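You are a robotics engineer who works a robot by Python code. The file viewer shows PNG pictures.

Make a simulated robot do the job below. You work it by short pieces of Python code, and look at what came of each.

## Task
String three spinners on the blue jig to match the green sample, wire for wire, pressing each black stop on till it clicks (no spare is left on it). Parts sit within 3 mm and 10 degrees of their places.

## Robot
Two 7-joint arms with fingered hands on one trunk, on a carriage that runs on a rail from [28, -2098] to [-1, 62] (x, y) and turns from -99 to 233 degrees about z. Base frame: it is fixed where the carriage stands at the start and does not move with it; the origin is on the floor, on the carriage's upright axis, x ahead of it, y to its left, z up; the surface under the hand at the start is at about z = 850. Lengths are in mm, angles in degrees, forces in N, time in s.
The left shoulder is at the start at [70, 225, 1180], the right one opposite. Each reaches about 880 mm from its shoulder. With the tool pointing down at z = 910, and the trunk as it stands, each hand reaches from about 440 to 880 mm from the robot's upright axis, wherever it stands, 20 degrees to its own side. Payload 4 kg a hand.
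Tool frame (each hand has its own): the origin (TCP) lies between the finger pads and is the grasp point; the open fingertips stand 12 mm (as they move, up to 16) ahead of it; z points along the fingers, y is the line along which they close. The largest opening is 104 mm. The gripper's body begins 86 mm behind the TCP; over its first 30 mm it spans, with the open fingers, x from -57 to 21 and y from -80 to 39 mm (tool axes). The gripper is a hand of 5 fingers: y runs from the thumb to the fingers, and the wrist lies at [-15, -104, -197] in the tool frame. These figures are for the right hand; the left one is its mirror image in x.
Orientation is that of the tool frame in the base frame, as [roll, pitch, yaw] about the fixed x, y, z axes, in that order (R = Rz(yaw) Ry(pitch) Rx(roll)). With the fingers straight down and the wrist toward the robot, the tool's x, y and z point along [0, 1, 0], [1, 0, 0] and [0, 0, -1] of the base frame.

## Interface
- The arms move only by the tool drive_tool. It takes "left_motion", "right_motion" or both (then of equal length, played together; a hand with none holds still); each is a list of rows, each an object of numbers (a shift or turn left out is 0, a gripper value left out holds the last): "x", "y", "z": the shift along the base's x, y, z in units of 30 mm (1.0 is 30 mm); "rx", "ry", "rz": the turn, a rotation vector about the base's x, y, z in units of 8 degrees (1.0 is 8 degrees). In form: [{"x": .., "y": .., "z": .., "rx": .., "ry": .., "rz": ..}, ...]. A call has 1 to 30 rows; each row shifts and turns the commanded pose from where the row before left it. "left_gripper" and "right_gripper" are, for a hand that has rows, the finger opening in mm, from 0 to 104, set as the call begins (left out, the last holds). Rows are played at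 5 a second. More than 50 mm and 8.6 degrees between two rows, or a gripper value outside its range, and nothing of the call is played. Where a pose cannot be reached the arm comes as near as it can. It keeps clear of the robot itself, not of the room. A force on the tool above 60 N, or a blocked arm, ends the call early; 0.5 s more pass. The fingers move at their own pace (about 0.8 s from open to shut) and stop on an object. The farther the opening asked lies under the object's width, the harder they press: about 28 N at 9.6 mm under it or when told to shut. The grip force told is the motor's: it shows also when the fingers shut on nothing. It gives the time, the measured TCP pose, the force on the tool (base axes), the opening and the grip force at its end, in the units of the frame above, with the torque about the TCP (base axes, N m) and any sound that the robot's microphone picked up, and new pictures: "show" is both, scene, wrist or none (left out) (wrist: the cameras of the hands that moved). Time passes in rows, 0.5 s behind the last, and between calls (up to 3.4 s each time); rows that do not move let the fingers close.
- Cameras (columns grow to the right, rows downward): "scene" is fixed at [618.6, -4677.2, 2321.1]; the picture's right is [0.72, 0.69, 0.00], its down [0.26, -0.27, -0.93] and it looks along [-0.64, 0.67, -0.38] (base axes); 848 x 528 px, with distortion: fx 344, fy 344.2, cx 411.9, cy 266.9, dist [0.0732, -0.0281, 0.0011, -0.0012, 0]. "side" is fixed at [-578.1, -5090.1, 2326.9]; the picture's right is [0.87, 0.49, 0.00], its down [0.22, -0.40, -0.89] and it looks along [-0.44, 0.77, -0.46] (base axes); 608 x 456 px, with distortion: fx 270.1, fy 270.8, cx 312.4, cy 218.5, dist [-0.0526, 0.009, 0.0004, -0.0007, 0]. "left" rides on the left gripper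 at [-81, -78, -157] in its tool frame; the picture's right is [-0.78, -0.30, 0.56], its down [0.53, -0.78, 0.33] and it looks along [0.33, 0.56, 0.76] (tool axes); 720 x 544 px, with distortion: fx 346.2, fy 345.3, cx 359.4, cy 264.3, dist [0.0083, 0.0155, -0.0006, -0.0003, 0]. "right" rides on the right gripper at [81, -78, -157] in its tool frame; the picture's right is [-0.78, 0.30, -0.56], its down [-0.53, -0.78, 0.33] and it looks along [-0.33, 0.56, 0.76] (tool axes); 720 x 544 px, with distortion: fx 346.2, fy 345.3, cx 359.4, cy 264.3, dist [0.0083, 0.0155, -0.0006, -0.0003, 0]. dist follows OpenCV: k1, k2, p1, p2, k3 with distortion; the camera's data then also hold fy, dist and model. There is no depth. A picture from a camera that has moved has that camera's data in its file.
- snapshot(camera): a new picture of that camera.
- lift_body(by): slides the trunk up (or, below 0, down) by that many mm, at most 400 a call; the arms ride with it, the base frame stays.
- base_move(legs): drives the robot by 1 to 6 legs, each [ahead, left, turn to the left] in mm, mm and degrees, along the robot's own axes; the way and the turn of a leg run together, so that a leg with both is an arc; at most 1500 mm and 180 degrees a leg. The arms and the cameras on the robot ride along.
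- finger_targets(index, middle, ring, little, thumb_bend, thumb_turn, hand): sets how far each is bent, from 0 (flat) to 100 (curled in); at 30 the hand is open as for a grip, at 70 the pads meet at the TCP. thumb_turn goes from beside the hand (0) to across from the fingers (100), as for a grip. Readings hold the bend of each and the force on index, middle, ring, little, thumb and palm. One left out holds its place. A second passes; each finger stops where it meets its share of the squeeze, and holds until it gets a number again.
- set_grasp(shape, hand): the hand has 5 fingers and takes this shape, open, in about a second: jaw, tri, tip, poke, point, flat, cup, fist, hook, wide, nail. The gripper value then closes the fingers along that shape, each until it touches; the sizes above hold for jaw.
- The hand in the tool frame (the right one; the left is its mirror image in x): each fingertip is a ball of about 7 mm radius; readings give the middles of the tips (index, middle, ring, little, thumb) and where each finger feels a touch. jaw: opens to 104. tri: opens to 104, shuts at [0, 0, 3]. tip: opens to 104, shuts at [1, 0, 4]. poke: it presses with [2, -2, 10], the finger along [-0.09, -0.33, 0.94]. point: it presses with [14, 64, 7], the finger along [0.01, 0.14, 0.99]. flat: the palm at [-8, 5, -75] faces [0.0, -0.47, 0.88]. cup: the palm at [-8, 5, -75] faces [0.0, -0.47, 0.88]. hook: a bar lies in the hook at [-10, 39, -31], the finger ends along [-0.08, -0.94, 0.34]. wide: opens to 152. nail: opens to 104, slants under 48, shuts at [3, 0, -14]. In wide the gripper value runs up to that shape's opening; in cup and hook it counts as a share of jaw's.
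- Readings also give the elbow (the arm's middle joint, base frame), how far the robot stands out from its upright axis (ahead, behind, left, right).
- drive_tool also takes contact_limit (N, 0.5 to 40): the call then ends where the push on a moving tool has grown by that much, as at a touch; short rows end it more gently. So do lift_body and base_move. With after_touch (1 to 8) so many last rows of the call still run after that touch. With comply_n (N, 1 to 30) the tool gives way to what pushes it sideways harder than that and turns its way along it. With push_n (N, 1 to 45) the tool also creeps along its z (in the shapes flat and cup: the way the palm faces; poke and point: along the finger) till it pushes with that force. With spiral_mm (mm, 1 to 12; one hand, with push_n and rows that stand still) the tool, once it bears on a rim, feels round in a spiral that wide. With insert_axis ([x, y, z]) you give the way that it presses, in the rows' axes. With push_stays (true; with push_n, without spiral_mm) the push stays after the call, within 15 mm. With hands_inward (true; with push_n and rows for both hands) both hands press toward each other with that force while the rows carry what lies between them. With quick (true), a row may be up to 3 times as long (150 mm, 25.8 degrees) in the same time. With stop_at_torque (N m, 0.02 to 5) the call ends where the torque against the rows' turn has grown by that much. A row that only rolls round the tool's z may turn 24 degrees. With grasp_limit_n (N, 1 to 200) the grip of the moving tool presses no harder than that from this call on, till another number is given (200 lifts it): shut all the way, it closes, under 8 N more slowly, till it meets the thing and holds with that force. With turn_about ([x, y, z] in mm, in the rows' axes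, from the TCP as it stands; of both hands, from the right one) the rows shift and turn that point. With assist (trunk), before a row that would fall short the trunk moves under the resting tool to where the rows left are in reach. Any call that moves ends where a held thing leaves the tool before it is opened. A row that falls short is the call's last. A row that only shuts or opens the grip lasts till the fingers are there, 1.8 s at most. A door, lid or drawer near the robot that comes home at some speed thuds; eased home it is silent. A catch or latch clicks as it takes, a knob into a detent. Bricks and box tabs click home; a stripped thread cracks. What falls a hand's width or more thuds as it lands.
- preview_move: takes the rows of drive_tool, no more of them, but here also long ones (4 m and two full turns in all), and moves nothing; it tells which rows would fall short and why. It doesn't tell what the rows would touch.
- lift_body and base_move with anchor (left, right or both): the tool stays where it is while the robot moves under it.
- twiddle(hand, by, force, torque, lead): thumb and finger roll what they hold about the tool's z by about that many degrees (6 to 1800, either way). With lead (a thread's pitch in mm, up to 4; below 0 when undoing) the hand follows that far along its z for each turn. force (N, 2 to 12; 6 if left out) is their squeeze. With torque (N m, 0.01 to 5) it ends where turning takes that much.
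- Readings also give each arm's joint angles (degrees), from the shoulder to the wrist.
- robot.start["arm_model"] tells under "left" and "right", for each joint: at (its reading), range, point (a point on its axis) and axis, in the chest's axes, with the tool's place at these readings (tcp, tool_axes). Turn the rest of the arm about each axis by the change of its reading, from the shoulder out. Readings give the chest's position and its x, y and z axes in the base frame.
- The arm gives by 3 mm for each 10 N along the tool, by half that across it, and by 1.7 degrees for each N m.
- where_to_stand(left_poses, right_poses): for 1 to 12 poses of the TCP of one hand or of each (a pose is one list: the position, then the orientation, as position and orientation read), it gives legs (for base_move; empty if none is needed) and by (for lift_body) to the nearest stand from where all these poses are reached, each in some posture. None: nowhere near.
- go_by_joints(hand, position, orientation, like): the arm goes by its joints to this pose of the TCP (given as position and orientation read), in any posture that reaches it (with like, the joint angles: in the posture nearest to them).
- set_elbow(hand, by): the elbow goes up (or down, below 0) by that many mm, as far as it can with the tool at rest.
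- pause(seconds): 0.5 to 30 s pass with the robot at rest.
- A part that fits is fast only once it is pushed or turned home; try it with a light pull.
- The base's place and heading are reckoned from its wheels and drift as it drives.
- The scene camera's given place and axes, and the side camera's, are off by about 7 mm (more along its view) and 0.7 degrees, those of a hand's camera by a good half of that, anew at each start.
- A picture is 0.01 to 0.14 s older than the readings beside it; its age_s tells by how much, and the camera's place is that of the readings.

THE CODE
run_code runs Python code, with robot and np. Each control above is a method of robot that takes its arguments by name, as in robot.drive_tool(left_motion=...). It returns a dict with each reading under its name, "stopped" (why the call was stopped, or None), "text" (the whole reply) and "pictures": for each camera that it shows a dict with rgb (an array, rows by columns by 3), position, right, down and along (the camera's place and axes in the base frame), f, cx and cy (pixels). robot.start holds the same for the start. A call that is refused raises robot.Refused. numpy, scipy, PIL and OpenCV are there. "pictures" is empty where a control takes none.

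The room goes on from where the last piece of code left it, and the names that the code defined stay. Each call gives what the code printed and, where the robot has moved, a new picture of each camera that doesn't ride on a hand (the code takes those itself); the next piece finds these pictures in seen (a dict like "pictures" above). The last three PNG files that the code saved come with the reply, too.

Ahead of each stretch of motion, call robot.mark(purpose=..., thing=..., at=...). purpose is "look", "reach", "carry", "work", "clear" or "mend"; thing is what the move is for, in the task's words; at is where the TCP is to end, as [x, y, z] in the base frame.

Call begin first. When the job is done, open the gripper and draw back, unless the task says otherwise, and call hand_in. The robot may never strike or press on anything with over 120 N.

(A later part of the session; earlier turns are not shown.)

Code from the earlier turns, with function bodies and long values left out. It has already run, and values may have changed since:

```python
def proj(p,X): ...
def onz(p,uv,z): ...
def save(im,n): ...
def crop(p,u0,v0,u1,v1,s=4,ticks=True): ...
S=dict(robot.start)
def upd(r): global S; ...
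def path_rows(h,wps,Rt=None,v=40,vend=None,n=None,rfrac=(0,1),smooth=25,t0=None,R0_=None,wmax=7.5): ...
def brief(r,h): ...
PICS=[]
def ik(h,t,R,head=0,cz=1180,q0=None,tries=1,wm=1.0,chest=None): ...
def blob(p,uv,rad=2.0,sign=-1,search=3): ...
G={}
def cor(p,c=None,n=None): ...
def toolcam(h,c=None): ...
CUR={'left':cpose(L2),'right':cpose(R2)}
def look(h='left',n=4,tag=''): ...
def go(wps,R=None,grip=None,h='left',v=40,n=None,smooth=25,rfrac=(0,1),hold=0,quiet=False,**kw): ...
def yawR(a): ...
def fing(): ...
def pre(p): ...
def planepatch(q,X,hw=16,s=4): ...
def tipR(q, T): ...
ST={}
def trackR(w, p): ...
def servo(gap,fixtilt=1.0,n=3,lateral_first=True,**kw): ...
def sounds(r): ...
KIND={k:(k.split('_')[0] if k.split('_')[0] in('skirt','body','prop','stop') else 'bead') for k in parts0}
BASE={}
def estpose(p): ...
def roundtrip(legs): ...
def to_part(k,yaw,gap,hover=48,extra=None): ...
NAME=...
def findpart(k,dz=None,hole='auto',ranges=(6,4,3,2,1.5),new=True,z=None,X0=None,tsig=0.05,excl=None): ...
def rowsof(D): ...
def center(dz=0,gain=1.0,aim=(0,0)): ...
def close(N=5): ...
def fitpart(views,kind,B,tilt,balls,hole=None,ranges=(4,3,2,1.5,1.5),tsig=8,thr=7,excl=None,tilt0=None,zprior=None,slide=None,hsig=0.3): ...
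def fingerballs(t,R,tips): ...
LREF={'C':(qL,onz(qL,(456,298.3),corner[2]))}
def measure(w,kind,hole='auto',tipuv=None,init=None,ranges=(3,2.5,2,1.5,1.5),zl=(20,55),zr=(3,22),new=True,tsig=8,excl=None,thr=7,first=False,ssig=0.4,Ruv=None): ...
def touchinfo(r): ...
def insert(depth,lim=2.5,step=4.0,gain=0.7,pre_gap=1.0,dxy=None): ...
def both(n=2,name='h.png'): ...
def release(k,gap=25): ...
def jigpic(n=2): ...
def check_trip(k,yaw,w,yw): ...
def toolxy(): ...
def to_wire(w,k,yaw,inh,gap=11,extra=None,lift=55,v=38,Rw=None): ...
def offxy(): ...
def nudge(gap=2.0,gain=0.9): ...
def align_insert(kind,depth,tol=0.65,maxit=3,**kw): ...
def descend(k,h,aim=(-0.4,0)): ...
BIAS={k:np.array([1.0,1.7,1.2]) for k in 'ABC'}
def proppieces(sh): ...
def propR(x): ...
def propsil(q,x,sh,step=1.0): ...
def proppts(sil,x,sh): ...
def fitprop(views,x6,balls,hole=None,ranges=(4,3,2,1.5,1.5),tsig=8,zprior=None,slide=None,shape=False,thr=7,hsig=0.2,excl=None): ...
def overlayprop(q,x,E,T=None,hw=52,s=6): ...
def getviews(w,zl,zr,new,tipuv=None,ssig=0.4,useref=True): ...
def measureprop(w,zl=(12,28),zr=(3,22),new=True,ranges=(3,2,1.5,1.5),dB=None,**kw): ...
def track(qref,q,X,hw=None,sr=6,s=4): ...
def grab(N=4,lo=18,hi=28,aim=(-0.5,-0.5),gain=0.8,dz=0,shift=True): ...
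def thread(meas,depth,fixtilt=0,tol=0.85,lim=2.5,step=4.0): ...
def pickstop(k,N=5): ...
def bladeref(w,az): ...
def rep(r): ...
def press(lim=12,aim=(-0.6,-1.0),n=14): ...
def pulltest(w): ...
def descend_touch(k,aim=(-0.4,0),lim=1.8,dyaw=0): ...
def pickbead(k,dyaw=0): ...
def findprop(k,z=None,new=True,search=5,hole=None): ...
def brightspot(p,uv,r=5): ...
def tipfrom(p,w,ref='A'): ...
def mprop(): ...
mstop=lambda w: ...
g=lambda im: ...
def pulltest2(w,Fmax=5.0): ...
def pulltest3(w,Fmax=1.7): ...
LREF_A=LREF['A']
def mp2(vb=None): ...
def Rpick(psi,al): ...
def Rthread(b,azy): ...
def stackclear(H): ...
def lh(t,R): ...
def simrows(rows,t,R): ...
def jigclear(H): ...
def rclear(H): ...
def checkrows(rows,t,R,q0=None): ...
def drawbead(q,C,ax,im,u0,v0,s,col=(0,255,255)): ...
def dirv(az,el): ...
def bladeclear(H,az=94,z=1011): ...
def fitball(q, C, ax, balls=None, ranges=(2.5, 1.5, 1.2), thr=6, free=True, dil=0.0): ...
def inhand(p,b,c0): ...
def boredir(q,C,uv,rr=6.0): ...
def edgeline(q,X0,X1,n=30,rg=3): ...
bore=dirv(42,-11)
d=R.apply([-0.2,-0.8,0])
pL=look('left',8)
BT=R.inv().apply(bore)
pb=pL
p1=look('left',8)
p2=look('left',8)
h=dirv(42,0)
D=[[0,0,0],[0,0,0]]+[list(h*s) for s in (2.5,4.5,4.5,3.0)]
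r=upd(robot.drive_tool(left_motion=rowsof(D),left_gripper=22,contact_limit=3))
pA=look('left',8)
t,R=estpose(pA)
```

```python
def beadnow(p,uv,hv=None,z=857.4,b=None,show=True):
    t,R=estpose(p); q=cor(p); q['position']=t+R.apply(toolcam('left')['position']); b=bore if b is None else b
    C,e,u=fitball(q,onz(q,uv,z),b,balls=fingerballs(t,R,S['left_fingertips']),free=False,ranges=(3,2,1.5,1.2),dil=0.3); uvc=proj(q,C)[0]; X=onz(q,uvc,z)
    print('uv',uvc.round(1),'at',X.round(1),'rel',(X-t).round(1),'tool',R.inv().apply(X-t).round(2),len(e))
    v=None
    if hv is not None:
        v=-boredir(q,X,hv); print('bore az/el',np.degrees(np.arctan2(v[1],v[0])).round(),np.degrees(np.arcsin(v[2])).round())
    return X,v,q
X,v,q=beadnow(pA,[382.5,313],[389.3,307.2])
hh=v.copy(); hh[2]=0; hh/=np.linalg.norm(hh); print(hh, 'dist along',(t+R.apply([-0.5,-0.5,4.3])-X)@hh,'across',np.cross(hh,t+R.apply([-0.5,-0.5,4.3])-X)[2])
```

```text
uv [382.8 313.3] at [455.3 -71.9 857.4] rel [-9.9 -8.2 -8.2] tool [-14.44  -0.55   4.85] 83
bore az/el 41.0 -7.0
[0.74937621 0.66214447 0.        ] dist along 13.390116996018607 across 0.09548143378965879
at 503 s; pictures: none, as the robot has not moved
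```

```python
r=upd(robot.drive_tool(left_motion=rowsof([[0,0,-0.8],[0,0,-0.8],[0,0,0]]),left_gripper=2)); brief(r,'left'); fing()
pB=look('left',6); t,R=estpose(pB); print(t); X,v,q=beadnow(pB,[381,312],None,z=857.4)
tp=np.array(S['left_fingertips']); ok=max(S['left_finger forces'])<0.5 and np.linalg.norm(X[:2]-[455.3,-71.9])<2.0
print(ok)
if ok:
    robot.mark(purpose='mend',thing='white bead',at=[float(a) for a in (t-12*hh).round()])
    r=upd(robot.drive_tool(left_motion=rowsof([-hh*s for s in (1.5,1.8,1.8,1.8,1.8,1.6,1.2,0.7)]))); brief(r,'left'); fing()
    pC=look('left',8); t,R=estpose(pC); CUR['left']=(t,R); print(t)
    save(g(np.hstack([crop(pB,340,285,410,355,11),crop(pC,340,285,410,355,11)])),'b.png')
else: save(g(crop(pB,340,285,410,355,11)),'b.png')
```

```text
left t 505.1 stop None pos [465.2, -63.6, 864.4] ori [-180.0, -14.1, 42.1] F [0.2, -1.0, -0.6] gap 0.0 gripF 2.5
tips [-2.0, 4.2, 4.0] [0.3, -6.5, 3.5] fF [0.1, 0.0, 0.0, 0.0, 0.1, 0.0] gap 0.0 gripF 2.5 F [0.2, -1.0, -0.6]
[465.0956644  -63.67204292 864.54937931]
uv [382.3 312.8] at [454.6 -72.1 857.4] rel [-10.5  -8.4  -7.1] tool [-14.76  -0.76   3.68] 86
True
left t 506.8 stop None pos [457.8, -70.6, 864.9] ori [-180.0, -14.1, 42.1] F [0.1, 1.1, -0.1] gap 0.0 gripF 3.1
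tips [-2.0, 4.2, 4.0] [0.3, -6.5, 3.5] fF [0.0, 0.0, 0.0, 0.1, 0.0, 0.0] gap 0.0 gripF 3.1 F [0.1, 1.1, -0.1]
[457.11057321 -70.80086989 864.60279652]
at 507 s; pictures: scene, side, b.png
```

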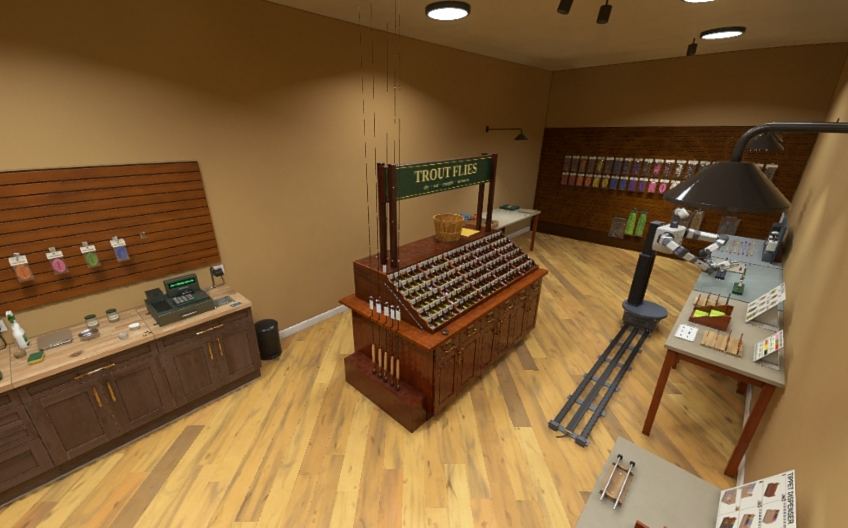

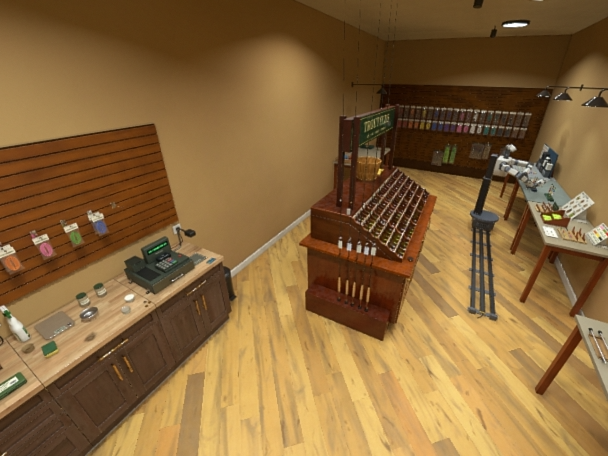

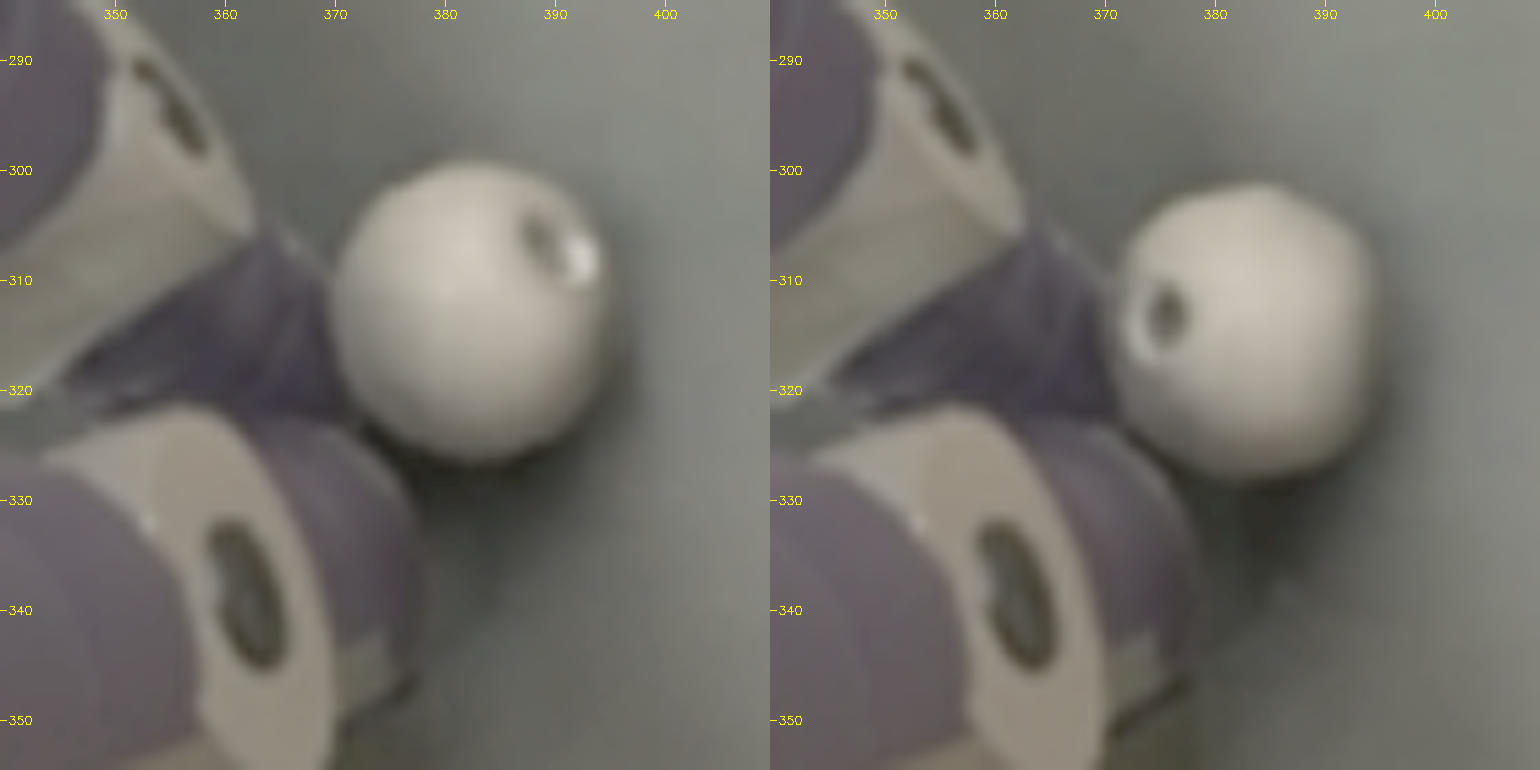

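```python
X,v,q=beadnow(pC,[382.7,315],[375.2,313.4],z=856.7,b=np.array([0,0,1.]))
qn=np.array(S['left_joint angles'])
for yaw in (-60,-48,-40,-30):
    for al in (0,):
        Rp=Rpick(yaw,al); tp=X-Rp.apply([-0.5,-0.3,6]); H=lh(tp,Rp); qq,e,m,el=ik('left',tp,Rp,head=-12,q0=qn)
        up=tp+[0,0,215]; q2,e2,m2,_=ik('left',up,Rp,head=-12,q0=qq)
        print(yaw,al,tp.round(1),'stack',stackclear(H),[stackclear(lh(tp+[0,0,dz],Rp))[1:] for dz in (40,70,100)],'right',round(rclear(H)),'ik',round(e,1),round(m),qq.round(),'up',round(e2,1),round(m2))
im=g(crop(pC,362,294,402,334,20)); save(drawbead(q,X,[0,0,1],im,362,294,20),'b.png')
```

```text
uv [382.9 314.7] at [446.7 -78.3 856.7] rel [-10.4  -7.5  -7.9] tool [-14.26  -1.41   4.59] 66
bore az/el 51.0 -88.0
-60 0 [447.3 -78.3 862.7] stack [74. 34. 11.] [array([34., 11.]), array([34., -4.]), array([52., 11.])] right 70 ik 0.0 24 [  79.   37. -101.  120.   47.  -52.   49.] up 0.0 23
-48 0 [447.3 -78.2 862.7] stack [96. 36. 10.] [array([36., 10.]), array([36., -4.]), array([46., 10.])] right 75 ik 0.0 22 [  79.   35. -101.  122.   39.  -61.   65.] up 0.0 21
-40 0 [447.3 -78.1 862.7] stack [104.  38.  13.] [array([38., 13.]), array([37., -2.]), array([42., 13.])] right 75 ik 0.0 22 [ 77.  33. -99. 122.  36. -68.  73.] up 0.0 20
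-30 0 [447.2 -78.  862.7] stack [106.  41.  19.] [array([41., 19.]), array([30.,  5.]), array([40., 19.])] right 77 ik 0.0 21 [ 69.  31. -91. 123.  32. -80.  77.] up 0.0 20
at 507 s; pictures: b.png
```

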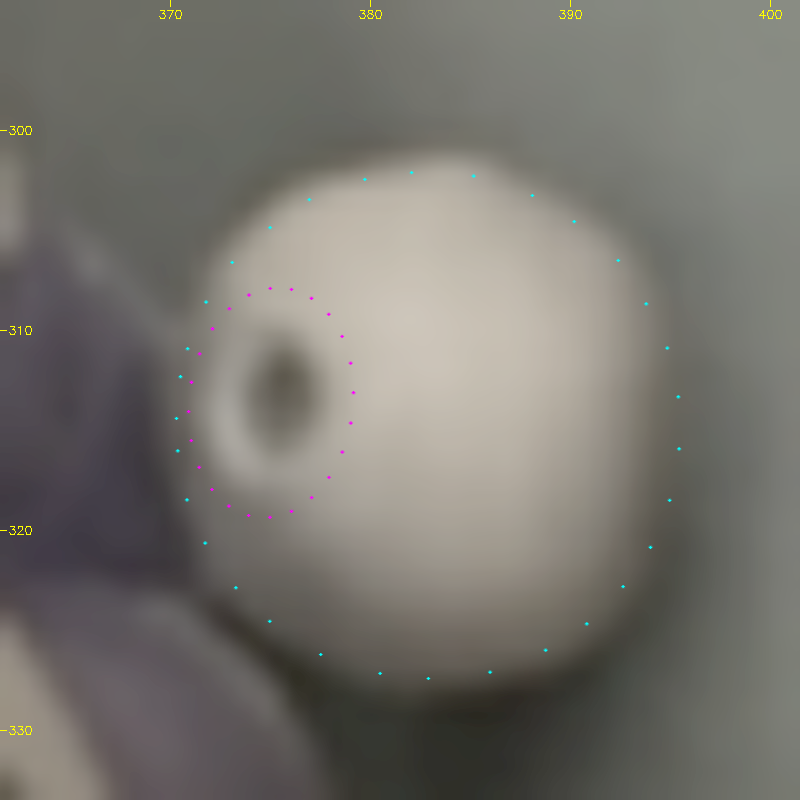

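```python
k='wb'; KIND[k]='bead'; NAME[k]='white bead'; BASE[k]=np.array([X[0],X[1],850.5])
RP=yawR(-30); end=np.r_[X[:2],865.6]-RP.apply([-0.5,-0.5,0]); print(end)
robot.mark(purpose='mend',thing='white bead',at=[float(end[0].round()),float(end[1].round()),862.])
rows=[dict(z=0.5/30),dict(z=0.7/30)]+path_rows('left',[(t+end)/2+[0,0,2.0],end],RP,n=6,smooth=3,t0=t+[0,0,1.2],R0_=R)
for tt,RR in simrows(rows,t,R):
    tips=RR.apply([[-0.5,18,4],[-0.2,-19,3]])+tt; H=lh(tt,RR); print(tt.round(1),'bead gap',(np.linalg.norm(tips-X,axis=1)-14.5).round(1),'tipz',(tips[:,2]-850.7).round(1),'stack',stackclear(H))
rows+=rowsof([[0,0,-0.8]]*9)
r=upd(robot.drive_tool(left_motion=rows,left_gripper=23,contact_limit=3)); brief(r,'left'); print(touchinfo(r),r.get('left_touch')); fing()
x=findpart(k,z=BASE[k][2]+12.2); print(toolxy())
```

```text
[447.41021944 -78.10423145 865.6       ]
[457.1 -70.8 865.1] bead gap [9.4 8.2] tipz [10.4 11.5] stack [117.  50.  14.]
[457.1 -70.8 865.8] bead gap [9.5 8.4] tipz [11.1 12.2] stack [117.  50.  14.]
[456.2 -71.5 866.1] bead gap [9.1 7.5] tipz [11.4 12.3] stack [116.  49.  14.]
[454.3 -72.9 866.5] bead gap [8.3 6.1] tipz [12.  12.7] stack [114.  47.  13.]
[452.  -74.6 866.8] bead gap [7.2 5. ] tipz [12.2 12.9] stack [111.  45.  14.]
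[449.7 -76.4 866.3] bead gap [6.  4.5] tipz [11.7 12.5] stack [108.  43.  16.]
[448.2 -77.5 865.8] bead gap [5.1 4.7] tipz [11.2 12.1] stack [106.  42.  18.]
[447.4 -78.1 865.6] bead gap [4.6 4.9] tipz [10.9 11.9] stack [106.  41.  19.]
left t 510.9 stop stopped in row 15 (left hand): the force on the tool changed by as much as was asked; the commanded pose now lies on the row's line, as far along as the tool got pos [448.3, -79.3, 862.7] ori [179.9, -0.1, 59.6] F [-0.2, 1.1, 0.3] gap 21.9 gripF 0.0
([], "stopped in row 15 (left hand): the force on the tool changed by as much as was asked; the commanded pose now lies on the row's line, as far along as the tool got") [[-2.7, 20.4, 13.4], None, None, None, None]
tips [0.3, 18.0, 3.7] [0.1, -20.7, 2.9] fF [0.5, 0.0, 0.0, 0.0, 0.1, 0.0] gap 21.9 gripF 0.0 F [-0.2, 1.1, 0.3]
wb at [447.31 -78.09 850.5 ] tilt [-0. -0.] d(prev) [0.6 0.2] tool [ 0.44 -0.7  12.2 ] tcp [447.7 -78.8 862.7] rot [ -0.   -0.2 -30.3] dil 0.31 hole res [-1.   0.4]
[ 0.43960378 -0.7014936  12.19831743]
at 511 s; pictures: scene, side, m.png
```

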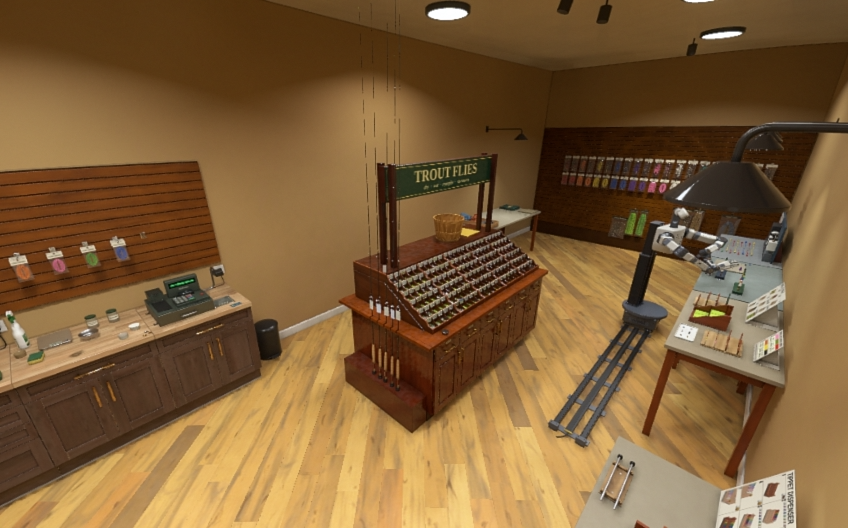

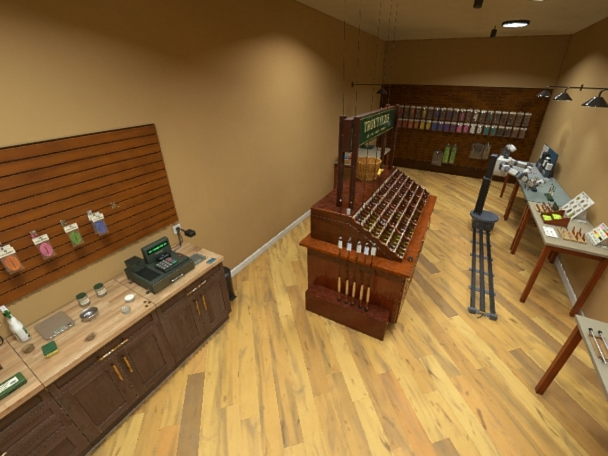

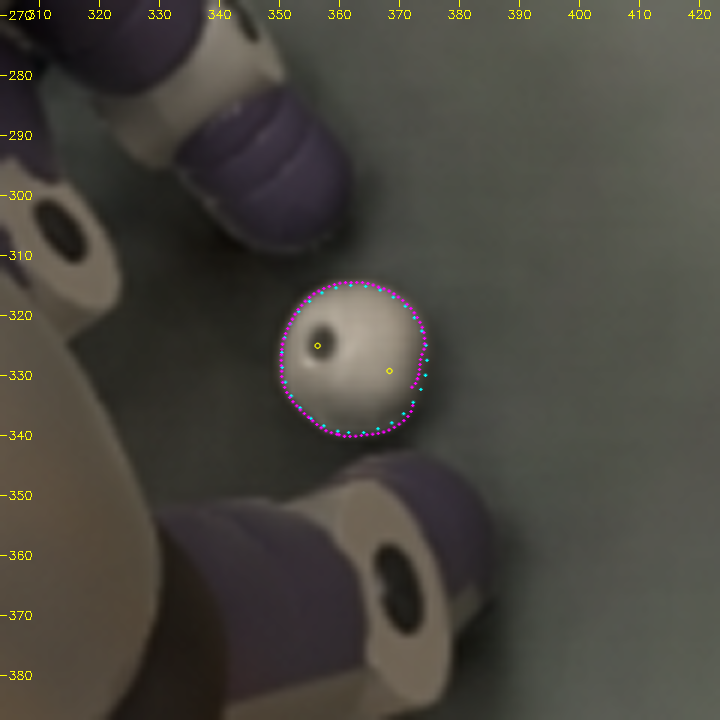

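```python
ok=grab(3,dz=-0.7,gain=0.7)
pb=ST['pheld']; c0=inhand(pb,[0,0,1.],[-0.5,-0.5,5.5])
if ok:
    r=upd(robot.drive_tool(left_motion=rowsof([[0,0,2.5],[0,0,3.5]]))); fing(); print('touch',r.get('left_touch'),'t',r['clock'])
    p1=look('left',8); c1=inhand(p1,[0,0,1.],[-0.5,-0.5,5.5])
    save(g(np.hstack([crop(pp,340,302,390,352,14) for pp in (pb,p1)])),'b.png')
```

```text
tips [-0.8, 10.3, 4.8] [0.0, -11.8, 4.6] fF [5.8, 0.0, 0.1, 0.0, 5.5, 0.1] gap 3.4 gripF 3.6 F [0.4, -0.6, 2.8]
touch [[-2.3, 5.9, 7.6], None, None, None, [-0.7, -8.5, 4.7]] t 512.4
span 22.1 mid -0.8 ok True
tool [ 0.02 -1.01  5.49] 36 86 [[362.65 327.18]]
tips [-0.8, 10.3, 4.8] [0.3, -12.9, 3.6] fF [4.0, 0.0, 0.0, 0.1, 4.1, 0.0] gap 3.2 gripF 3.2 F [0.2, 0.4, -0.9]
touch [[-0.8, 4.8, 5.6], None, None, None, [0.5, -7.0, 4.9]] t 513.2
tool [-0.22 -1.38  5.79] 39 86 [[363.49 327.67]]
at 513 s; pictures: scene, side, g.png, b.png
```

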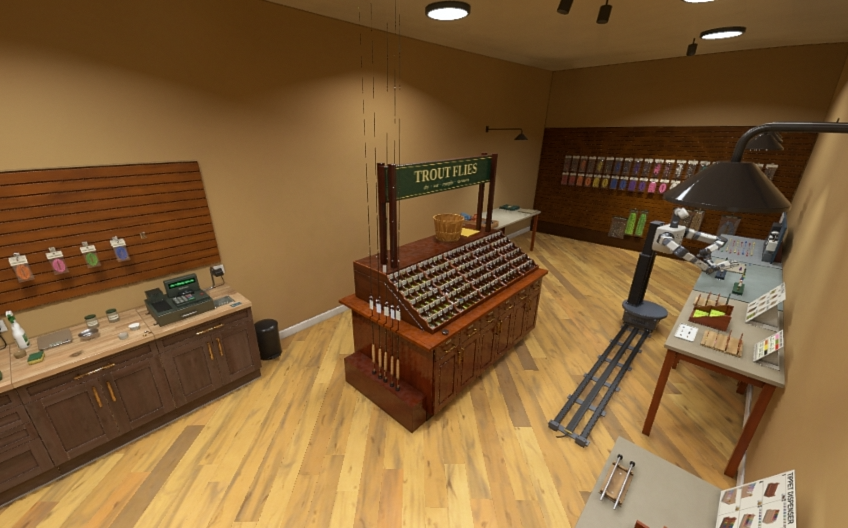

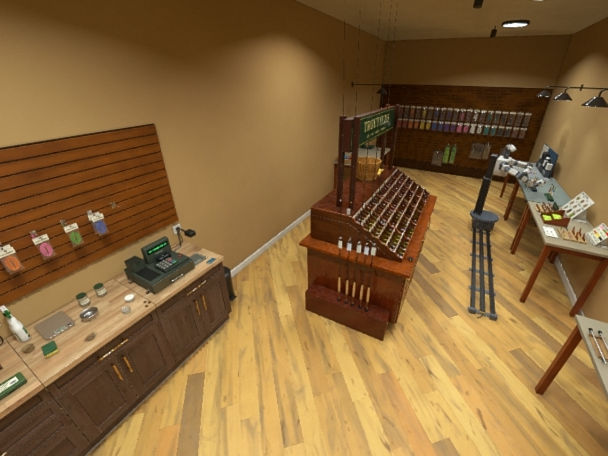

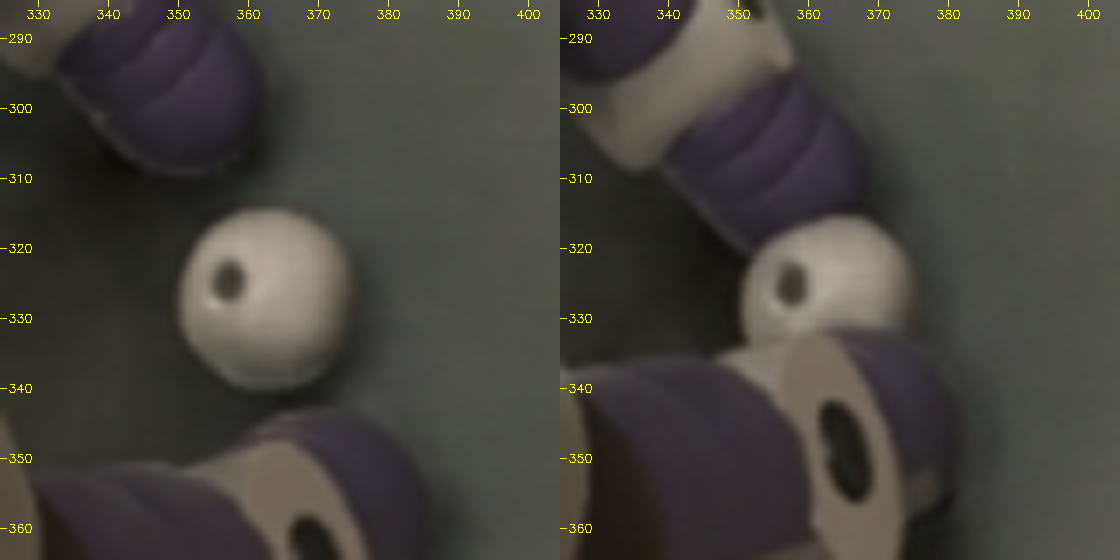

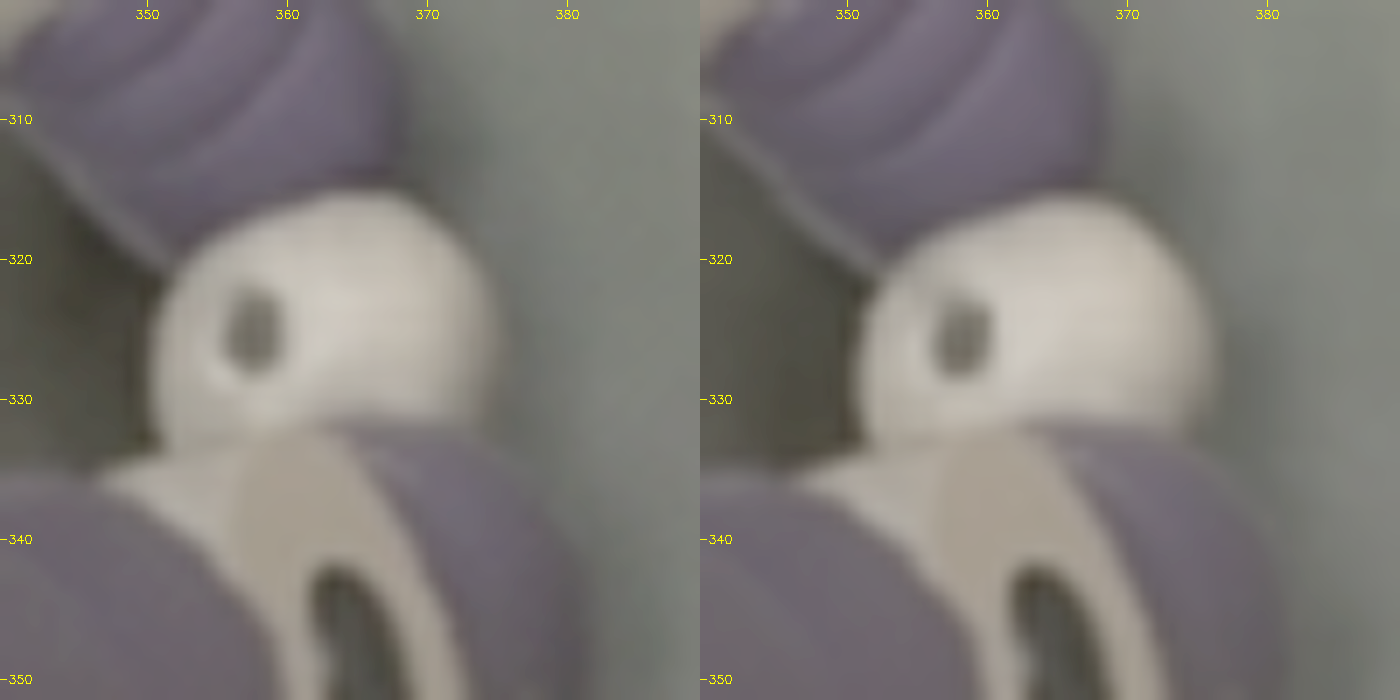

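```python
r=upd(robot.pause(seconds=1.5)); fing(); print('touch',r.get('left_touch'),'t',r['clock'],r.get('left_mean force'))
p2=look('left',8); c2=inhand(p2,[0,0,1.],[-0.5,-0.5,5.5])
for pp in (pb,p1,p2): print(blob(pp,[358,325.5],rad=3.3,search=4)[0].round(2))
save(g(np.hstack([crop(pp,340,302,390,352,14) for pp in (p1,p2)])),'b.png')
t,R=estpose(p2); CUR['left']=(t,R); T=G['tipA']; Rw=yawR(-30); inh=[-0.2,-1.2,11.8]; tg=T+[0,0,11]-Rw.apply(inh)+BIAS['A']; print(tg)
wps=[t+[-6,6,45],[437,-45,985],[455,5,1075],[tg[0]-12,tg[1]-14,1084],[tg[0],tg[1],1076],tg]
rows=path_rows('left',wps,Rw,v=38,smooth=25,t0=t,R0_=R); checkrows(rows,t,R); print(robot.preview_move(left_motion=rows)['text'][:80])
```

```text
tips [-0.8, 10.3, 4.8] [-1.3, -11.9, 3.8] fF [3.8, 0.0, 0.0, 0.0, 3.8, 0.0] gap 0.9 gripF 3.3 F [-0.9, -0.1, 0.3]
touch [[-0.7, 4.9, 5.5], None, None, None, [-0.4, -6.3, 5.1]] t 514.7 [0.01, 0.0, -0.05]
tool [-0.64 -1.19  5.92] 38 86 [[364.12 327.05]]
[357.81 325.44]
[358.44 325.81]
[358.69 324.69]
[ 540.4887369    87.82965578 1059.51386145]
[445. -76. 881.] stack [105.  42.  22.] jig 28 table 20 right 74 ik 0.0 20 [ 78.  31. -98. 124.  37. -77.  83.]
[442. -72. 909.] stack [103.  28.  13.] jig 49 table 48 right 77 ik 0.0 17 [ 80.  32. -95. 127.  41. -80.  82.]
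[439. -61. 943.] stack [96. 21. 22.] jig 73 table 81 right 93 ik 0.0 14 [ 87.  34. -95. 130.  47. -80.  83.]
[438. -48. 976.] stack [93. 30. 33.] jig 101 table 115 right 109 ik 0.0 12 [ 92.  36. -94. 132.  53. -80.  82.]
[ 442.  -32. 1008.] stack [93. 39. 51.] jig 129 table 147 right 132 ik 0.0 11 [ 97.  40. -91. 133.  59. -80.  79.]
[ 448.  -15. 1039.] stack [85. 51. 67.] jig 156 table 177 right 157 ik 0.0 11 [100.  44. -89. 133.  66. -80.  75.]
[ 456.    3. 1067.] stack [86. 52. 88.] jig 182 table 206 right 182 ik 0.0 12 [103.  47. -86. 132.  71. -80.  70.]
[ 477.   25. 1078.] stack [ 74.  44. 102.] jig 190 table 216 right 192 ik 0.0 14 [101.  52. -83. 130.  73. -80.  63.]
[ 503.   50. 1081.] stack [ 46.  44. 120.] jig 192 table 219 right 204 ik 0.0 17 [ 98.  55. -79. 127.  74. -79.  55.]
[ 528.   74. 1081.] stack [ 28.  59. 142.] jig 192 table 219 right 221 ik 0.0 21 [ 93.  58. -75. 123.  74. -79.  48.]
[ 540.   87. 1071.] stack [ 16.  68. 153.] jig 182 table 209 right 229 ik 0.0 22 [ 90.  60. -73. 122.  73. -78.  44.]
[ 540.   88. 1060.] stack [  6.  66. 151.] jig 171 table 198 right 229 ik 0.0 22 [ 87.  60. -71. 122.  72. -77.  44.]
every row is in reach
left fingertips at the last pose, as now bent (base frame)
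at 515 s; pictures: scene, side, b.png
```

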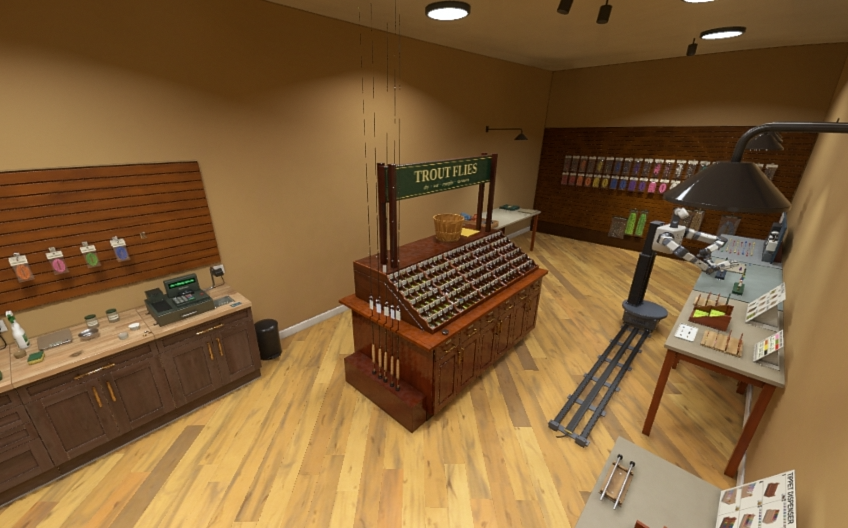

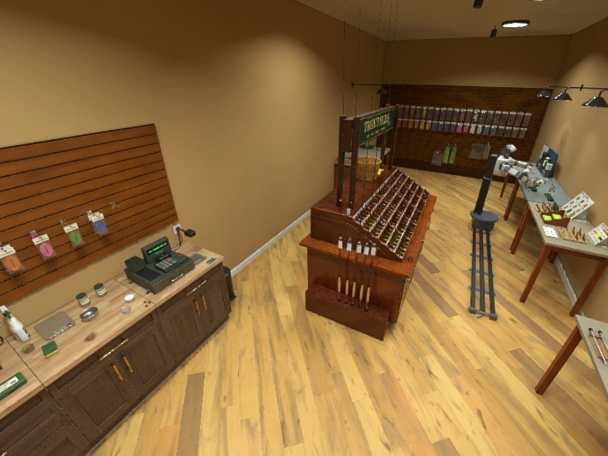

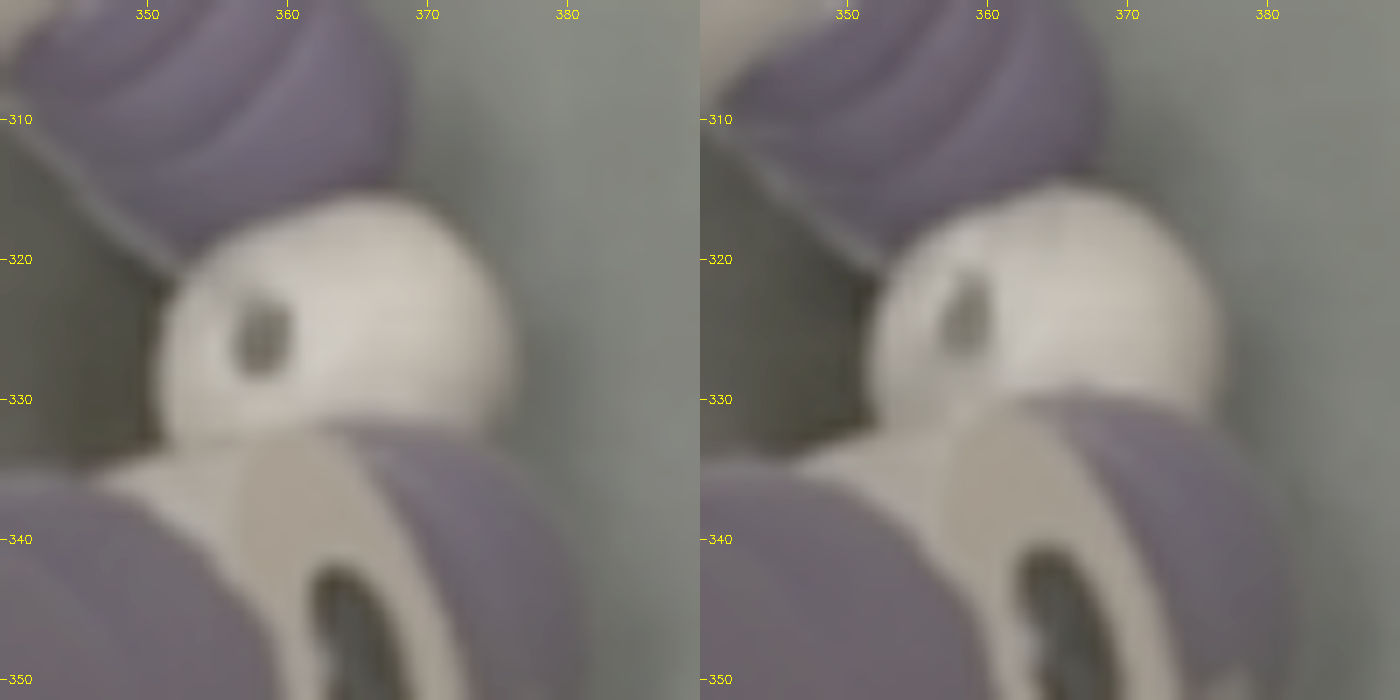

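```python
r=upd(robot.pause(seconds=1.0)); fing(); print('touch',r.get('left_touch'),'t',r['clock'],r.get('left_mean force'),S['left_bend'])
p3=look('left',8); c3=inhand(p3,[0,0,1.],[-0.5,-0.5,5.5]); print(blob(p3,[358,325.5],rad=3.3,search=4)[0].round(2),(c3-c2).round(2))
save(g(np.hstack([crop(pp,340,302,390,352,14) for pp in (p2,p3)])),'b.png')
for i in (96,143,169,198,338,351):
    j=[m for m in range(i+1,i+8) if PICS[m]['cam']=='left' and PICS[m]['S']['left_position'][2]>1030][:2]
    print(i,[(PICS[m]['S']['clock'],PICS[m]['S']['left_finger_gap'],PICS[m]['S']['left_finger forces'][0],PICS[m]['S']['left_fingertips'][4]) for m in [i]+j])
```

```text
tips [-0.8, 10.3, 4.8] [-1.3, -11.9, 3.8] fF [3.8, 0.0, 0.0, 0.0, 3.8, 0.0] gap 0.9 gripF 2.9 F [-0.4, 0.0, -0.5]
touch [[-0.8, 5.1, 6.3], None, None, None, [-0.2, -6.2, 4.9]] t 515.7 [0.03, 0.24, 0.01] [64.0, 97.0, 98.0, 100.0, 68.0, 100.0]
tool [-0.65 -1.18  5.91] 36 86 [[364.11 327.02]]
[358.81 324.69] [-0.01  0.02 -0.01]
96 [(129.0, 7.5, 6.0, [-0.9, -11.6, 3.3]), (133.0, 6.5, 2.7, [-0.9, -11.6, 3.3]), (134.0, 6.5, 2.7, [-0.9, -11.6, 3.3])]
143 [(191.0, 7.2, 4.9, [0.5, -10.9, 2.2]), (194.2, 6.4, 2.6, [-1.0, -10.4, 2.9]), (195.1, 6.4, 2.6, [-1.0, -10.4, 2.9])]
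169 [(223.6, 4.6, 3.5, [0.0, -12.3, 3.8]), (228.4, 7.6, 3.2, [-1.0, -12.1, 2.7]), (229.4, 7.6, 3.3, [-1.0, -12.1, 2.7])]
198 [(259.5, 7.0, 5.3, [-0.8, -11.7, 2.6]), (263.6, 6.4, 2.9, [-0.5, -11.8, 2.0]), (264.6, 6.4, 3.0, [-0.5, -11.8, 2.0])]
338 [(427.9, 3.2, 5.2, [0.1, -11.1, 3.8]), (431.7, 3.9, 3.6, [0.6, -10.7, 3.2]), (432.6, 3.9, 3.6, [0.6, -10.7, 3.2])]
351 [(442.7, 6.7, 5.5, [0.5, -11.5, 2.7]), (445.7, 7.3, 2.8, [0.5, -11.5, 2.7]), (446.6, 7.6, 2.8, [0.5, -11.5, 2.7])]
at 516 s; pictures: scene, side, b.png
```

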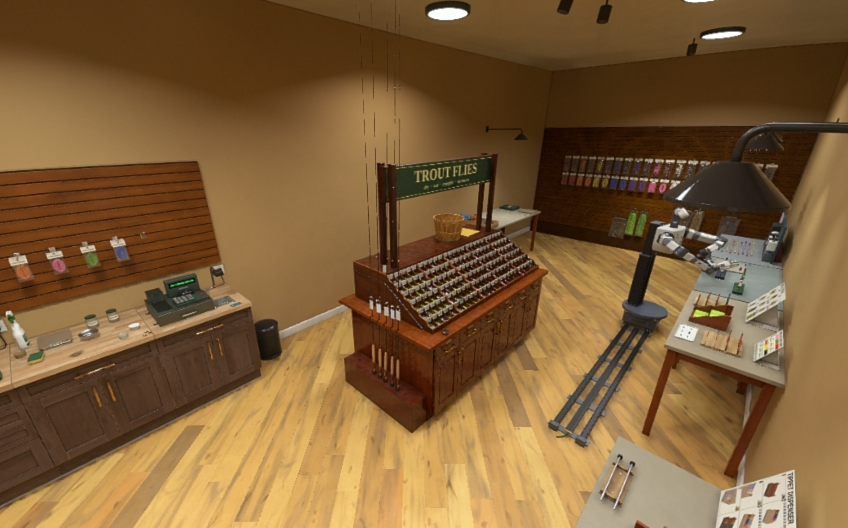

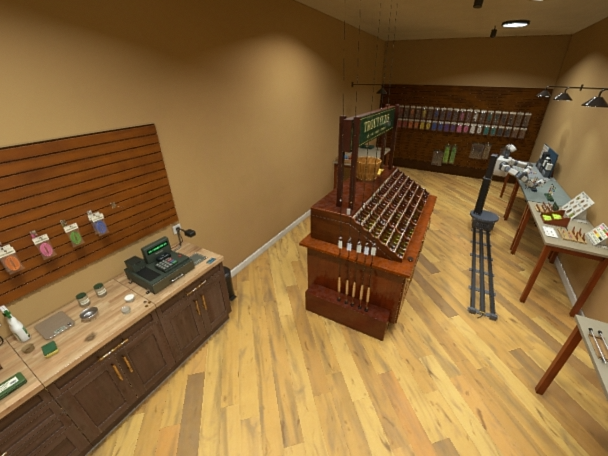

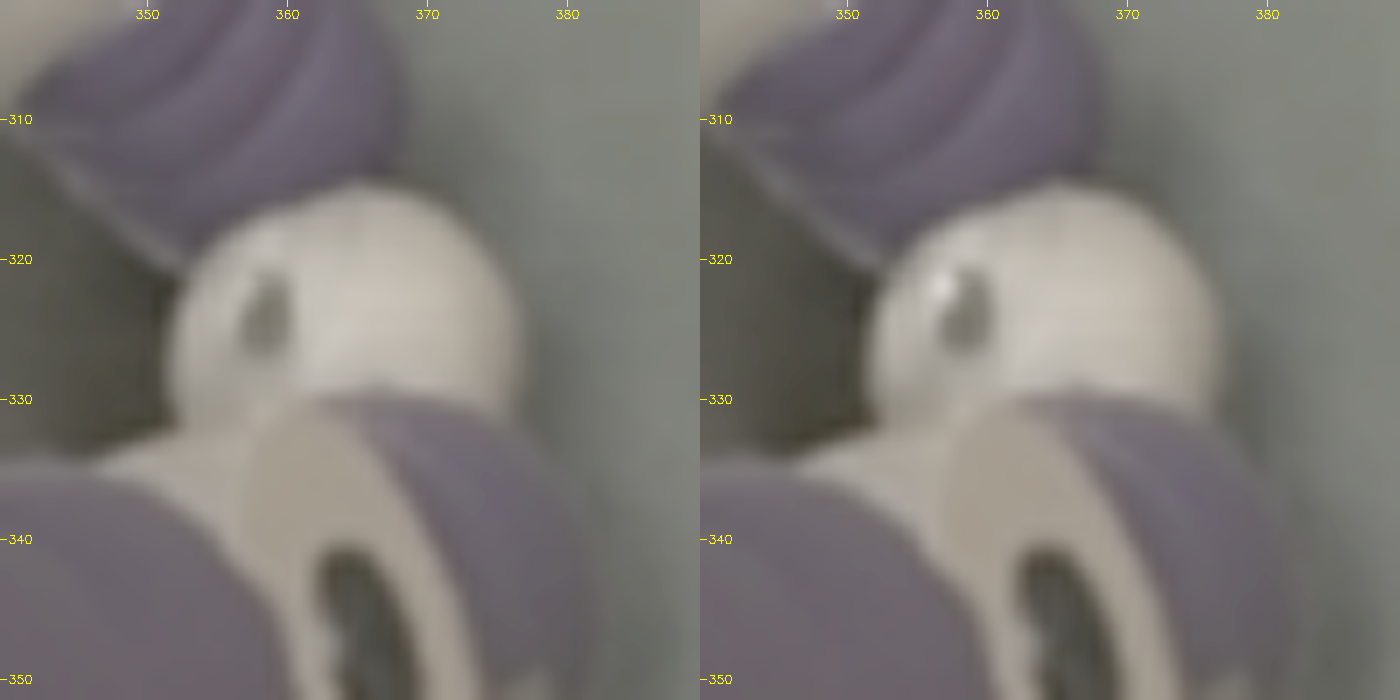

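```python
LREF['A']=LREF_A
robot.mark(purpose='carry',thing='white bead',at=[float(v) for v in (T+[0,0,-5]).round()])
inh=[-0.6,-1.1,11.9]; tg=T+[0,0,11]-Rw.apply(inh)+BIAS['A']
wps=[t+[-6,6,45],[438,-45,985],[457,5,1072],[tg[0]-12,tg[1]-14,1080],[tg[0],tg[1],1072],tg]
r=go(wps,Rw,v=30,smooth=25); print(S['left_joint angles']); fing(); print(r.get('left_touch'))
ST['inhand']=(np.array(inh,float),Rw.inv().apply([0,0,1.])); ST['w']='A'; ST['kind']='bead'
x=measure('A','bead',ranges=(3,2,1.5,1.2),zl=(5,17),zr=(3,10))
```

```text
left t 518.8 stop None pos [541.6, 88.4, 1061.6] ori [180.0, -0.1, 60.2] F [0.4, 0.7, -0.8] gap 4.0 gripF 3.2
{'left_touch': [[-1.4, 5.3, 5.0], None, None, None, [0.7, -6.3, 6.2]]}
[97.5, 61.4, -83.8, 121.8, 74.0, -72.1, 45.7]
tips [-0.8, 10.3, 4.8] [-1.3, -11.9, 3.8] fF [4.4, 0.1, 0.1, 0.0, 4.4, 0.1] gap 4.0 gripF 3.2 F [0.4, 0.7, -0.8]
[[-1.4, 5.3, 5.0], None, None, None, [0.7, -6.3, 6.2]]
off [ 2.24  0.91 14.52] tilt [-5.4 -4.5] sd [0.46 0.31 0.16 2.47 1.88] dil,slide [-0.07  2.58  0.31] inhand [-0.4 -1.8 10.7] | Rshift [ 0.52 -0.42] 0.69 L 0.97 -0.22 hole res [0.2 0. ]
at 519 s; pictures: scene, side, m.png
```

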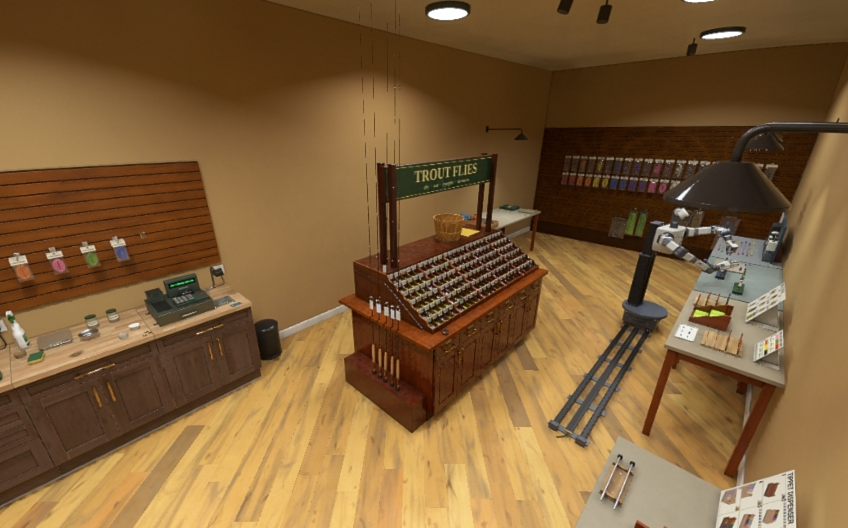

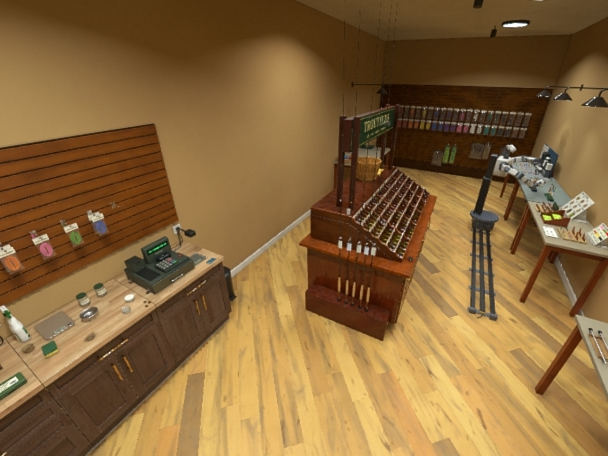

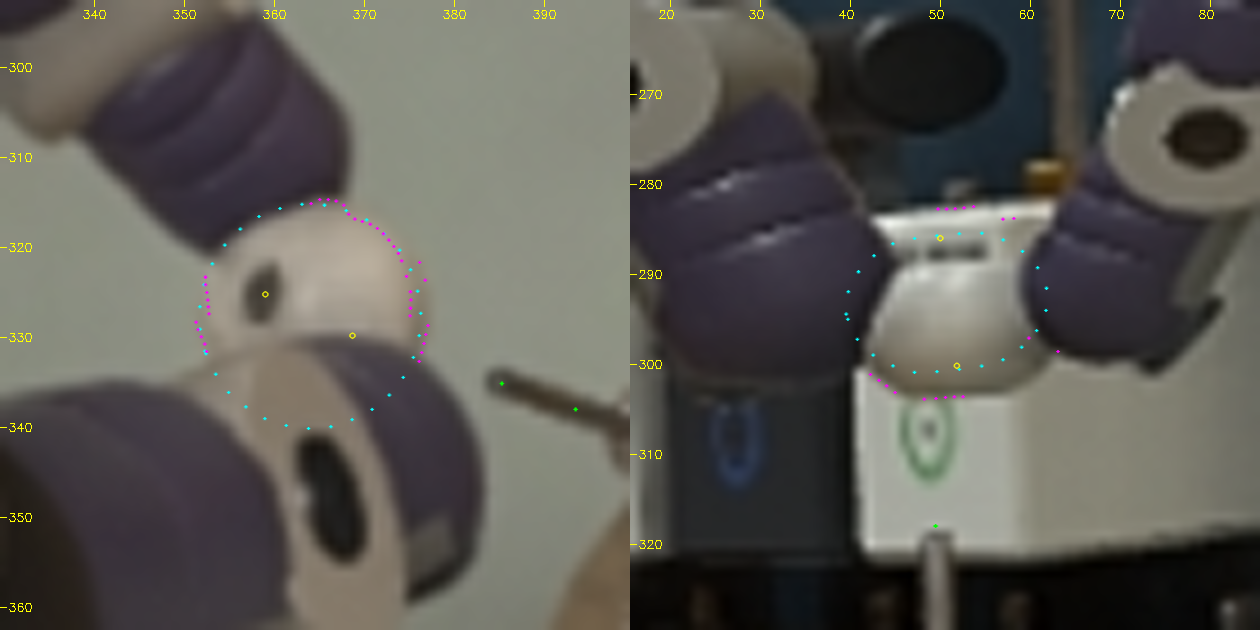

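```python
exW=lambda vi,P3,u,x,q:(P3[:,2]>4.0) if vi==1 else np.zeros(len(P3),bool)
x=measure('A','bead',ranges=(2,1.5,1.2),zl=(5,17),zr=(3,10),new=False,init=(np.array(inh),Rw.inv().apply([0,0,1.])),Ruv=np.array([51.8,303.0]),excl=exW,tsig=4)
save(g(crop(ST['pR'],30,280,72,330,18)),'b.png')
print(proj(ST['qR'],T),proj(ST['qL'],T))
```

```text
off [ 2.65  1.27 11.68] tilt [ 1.2 -3.4] sd [0.28 0.3  0.17 2.   1.8 ] dil,slide [0.27 0.03 0.03] inhand [ 0.4 -1.4 13.5] | Rshift [ 0.52 -0.42] 0.69 L 0.97 -0.22 hole res [-0.1  0.1]
[[ 49.45526386 317.94102607]] [[384.881669  334.9700059]]
at 519 s; pictures: m.png, b.png
```

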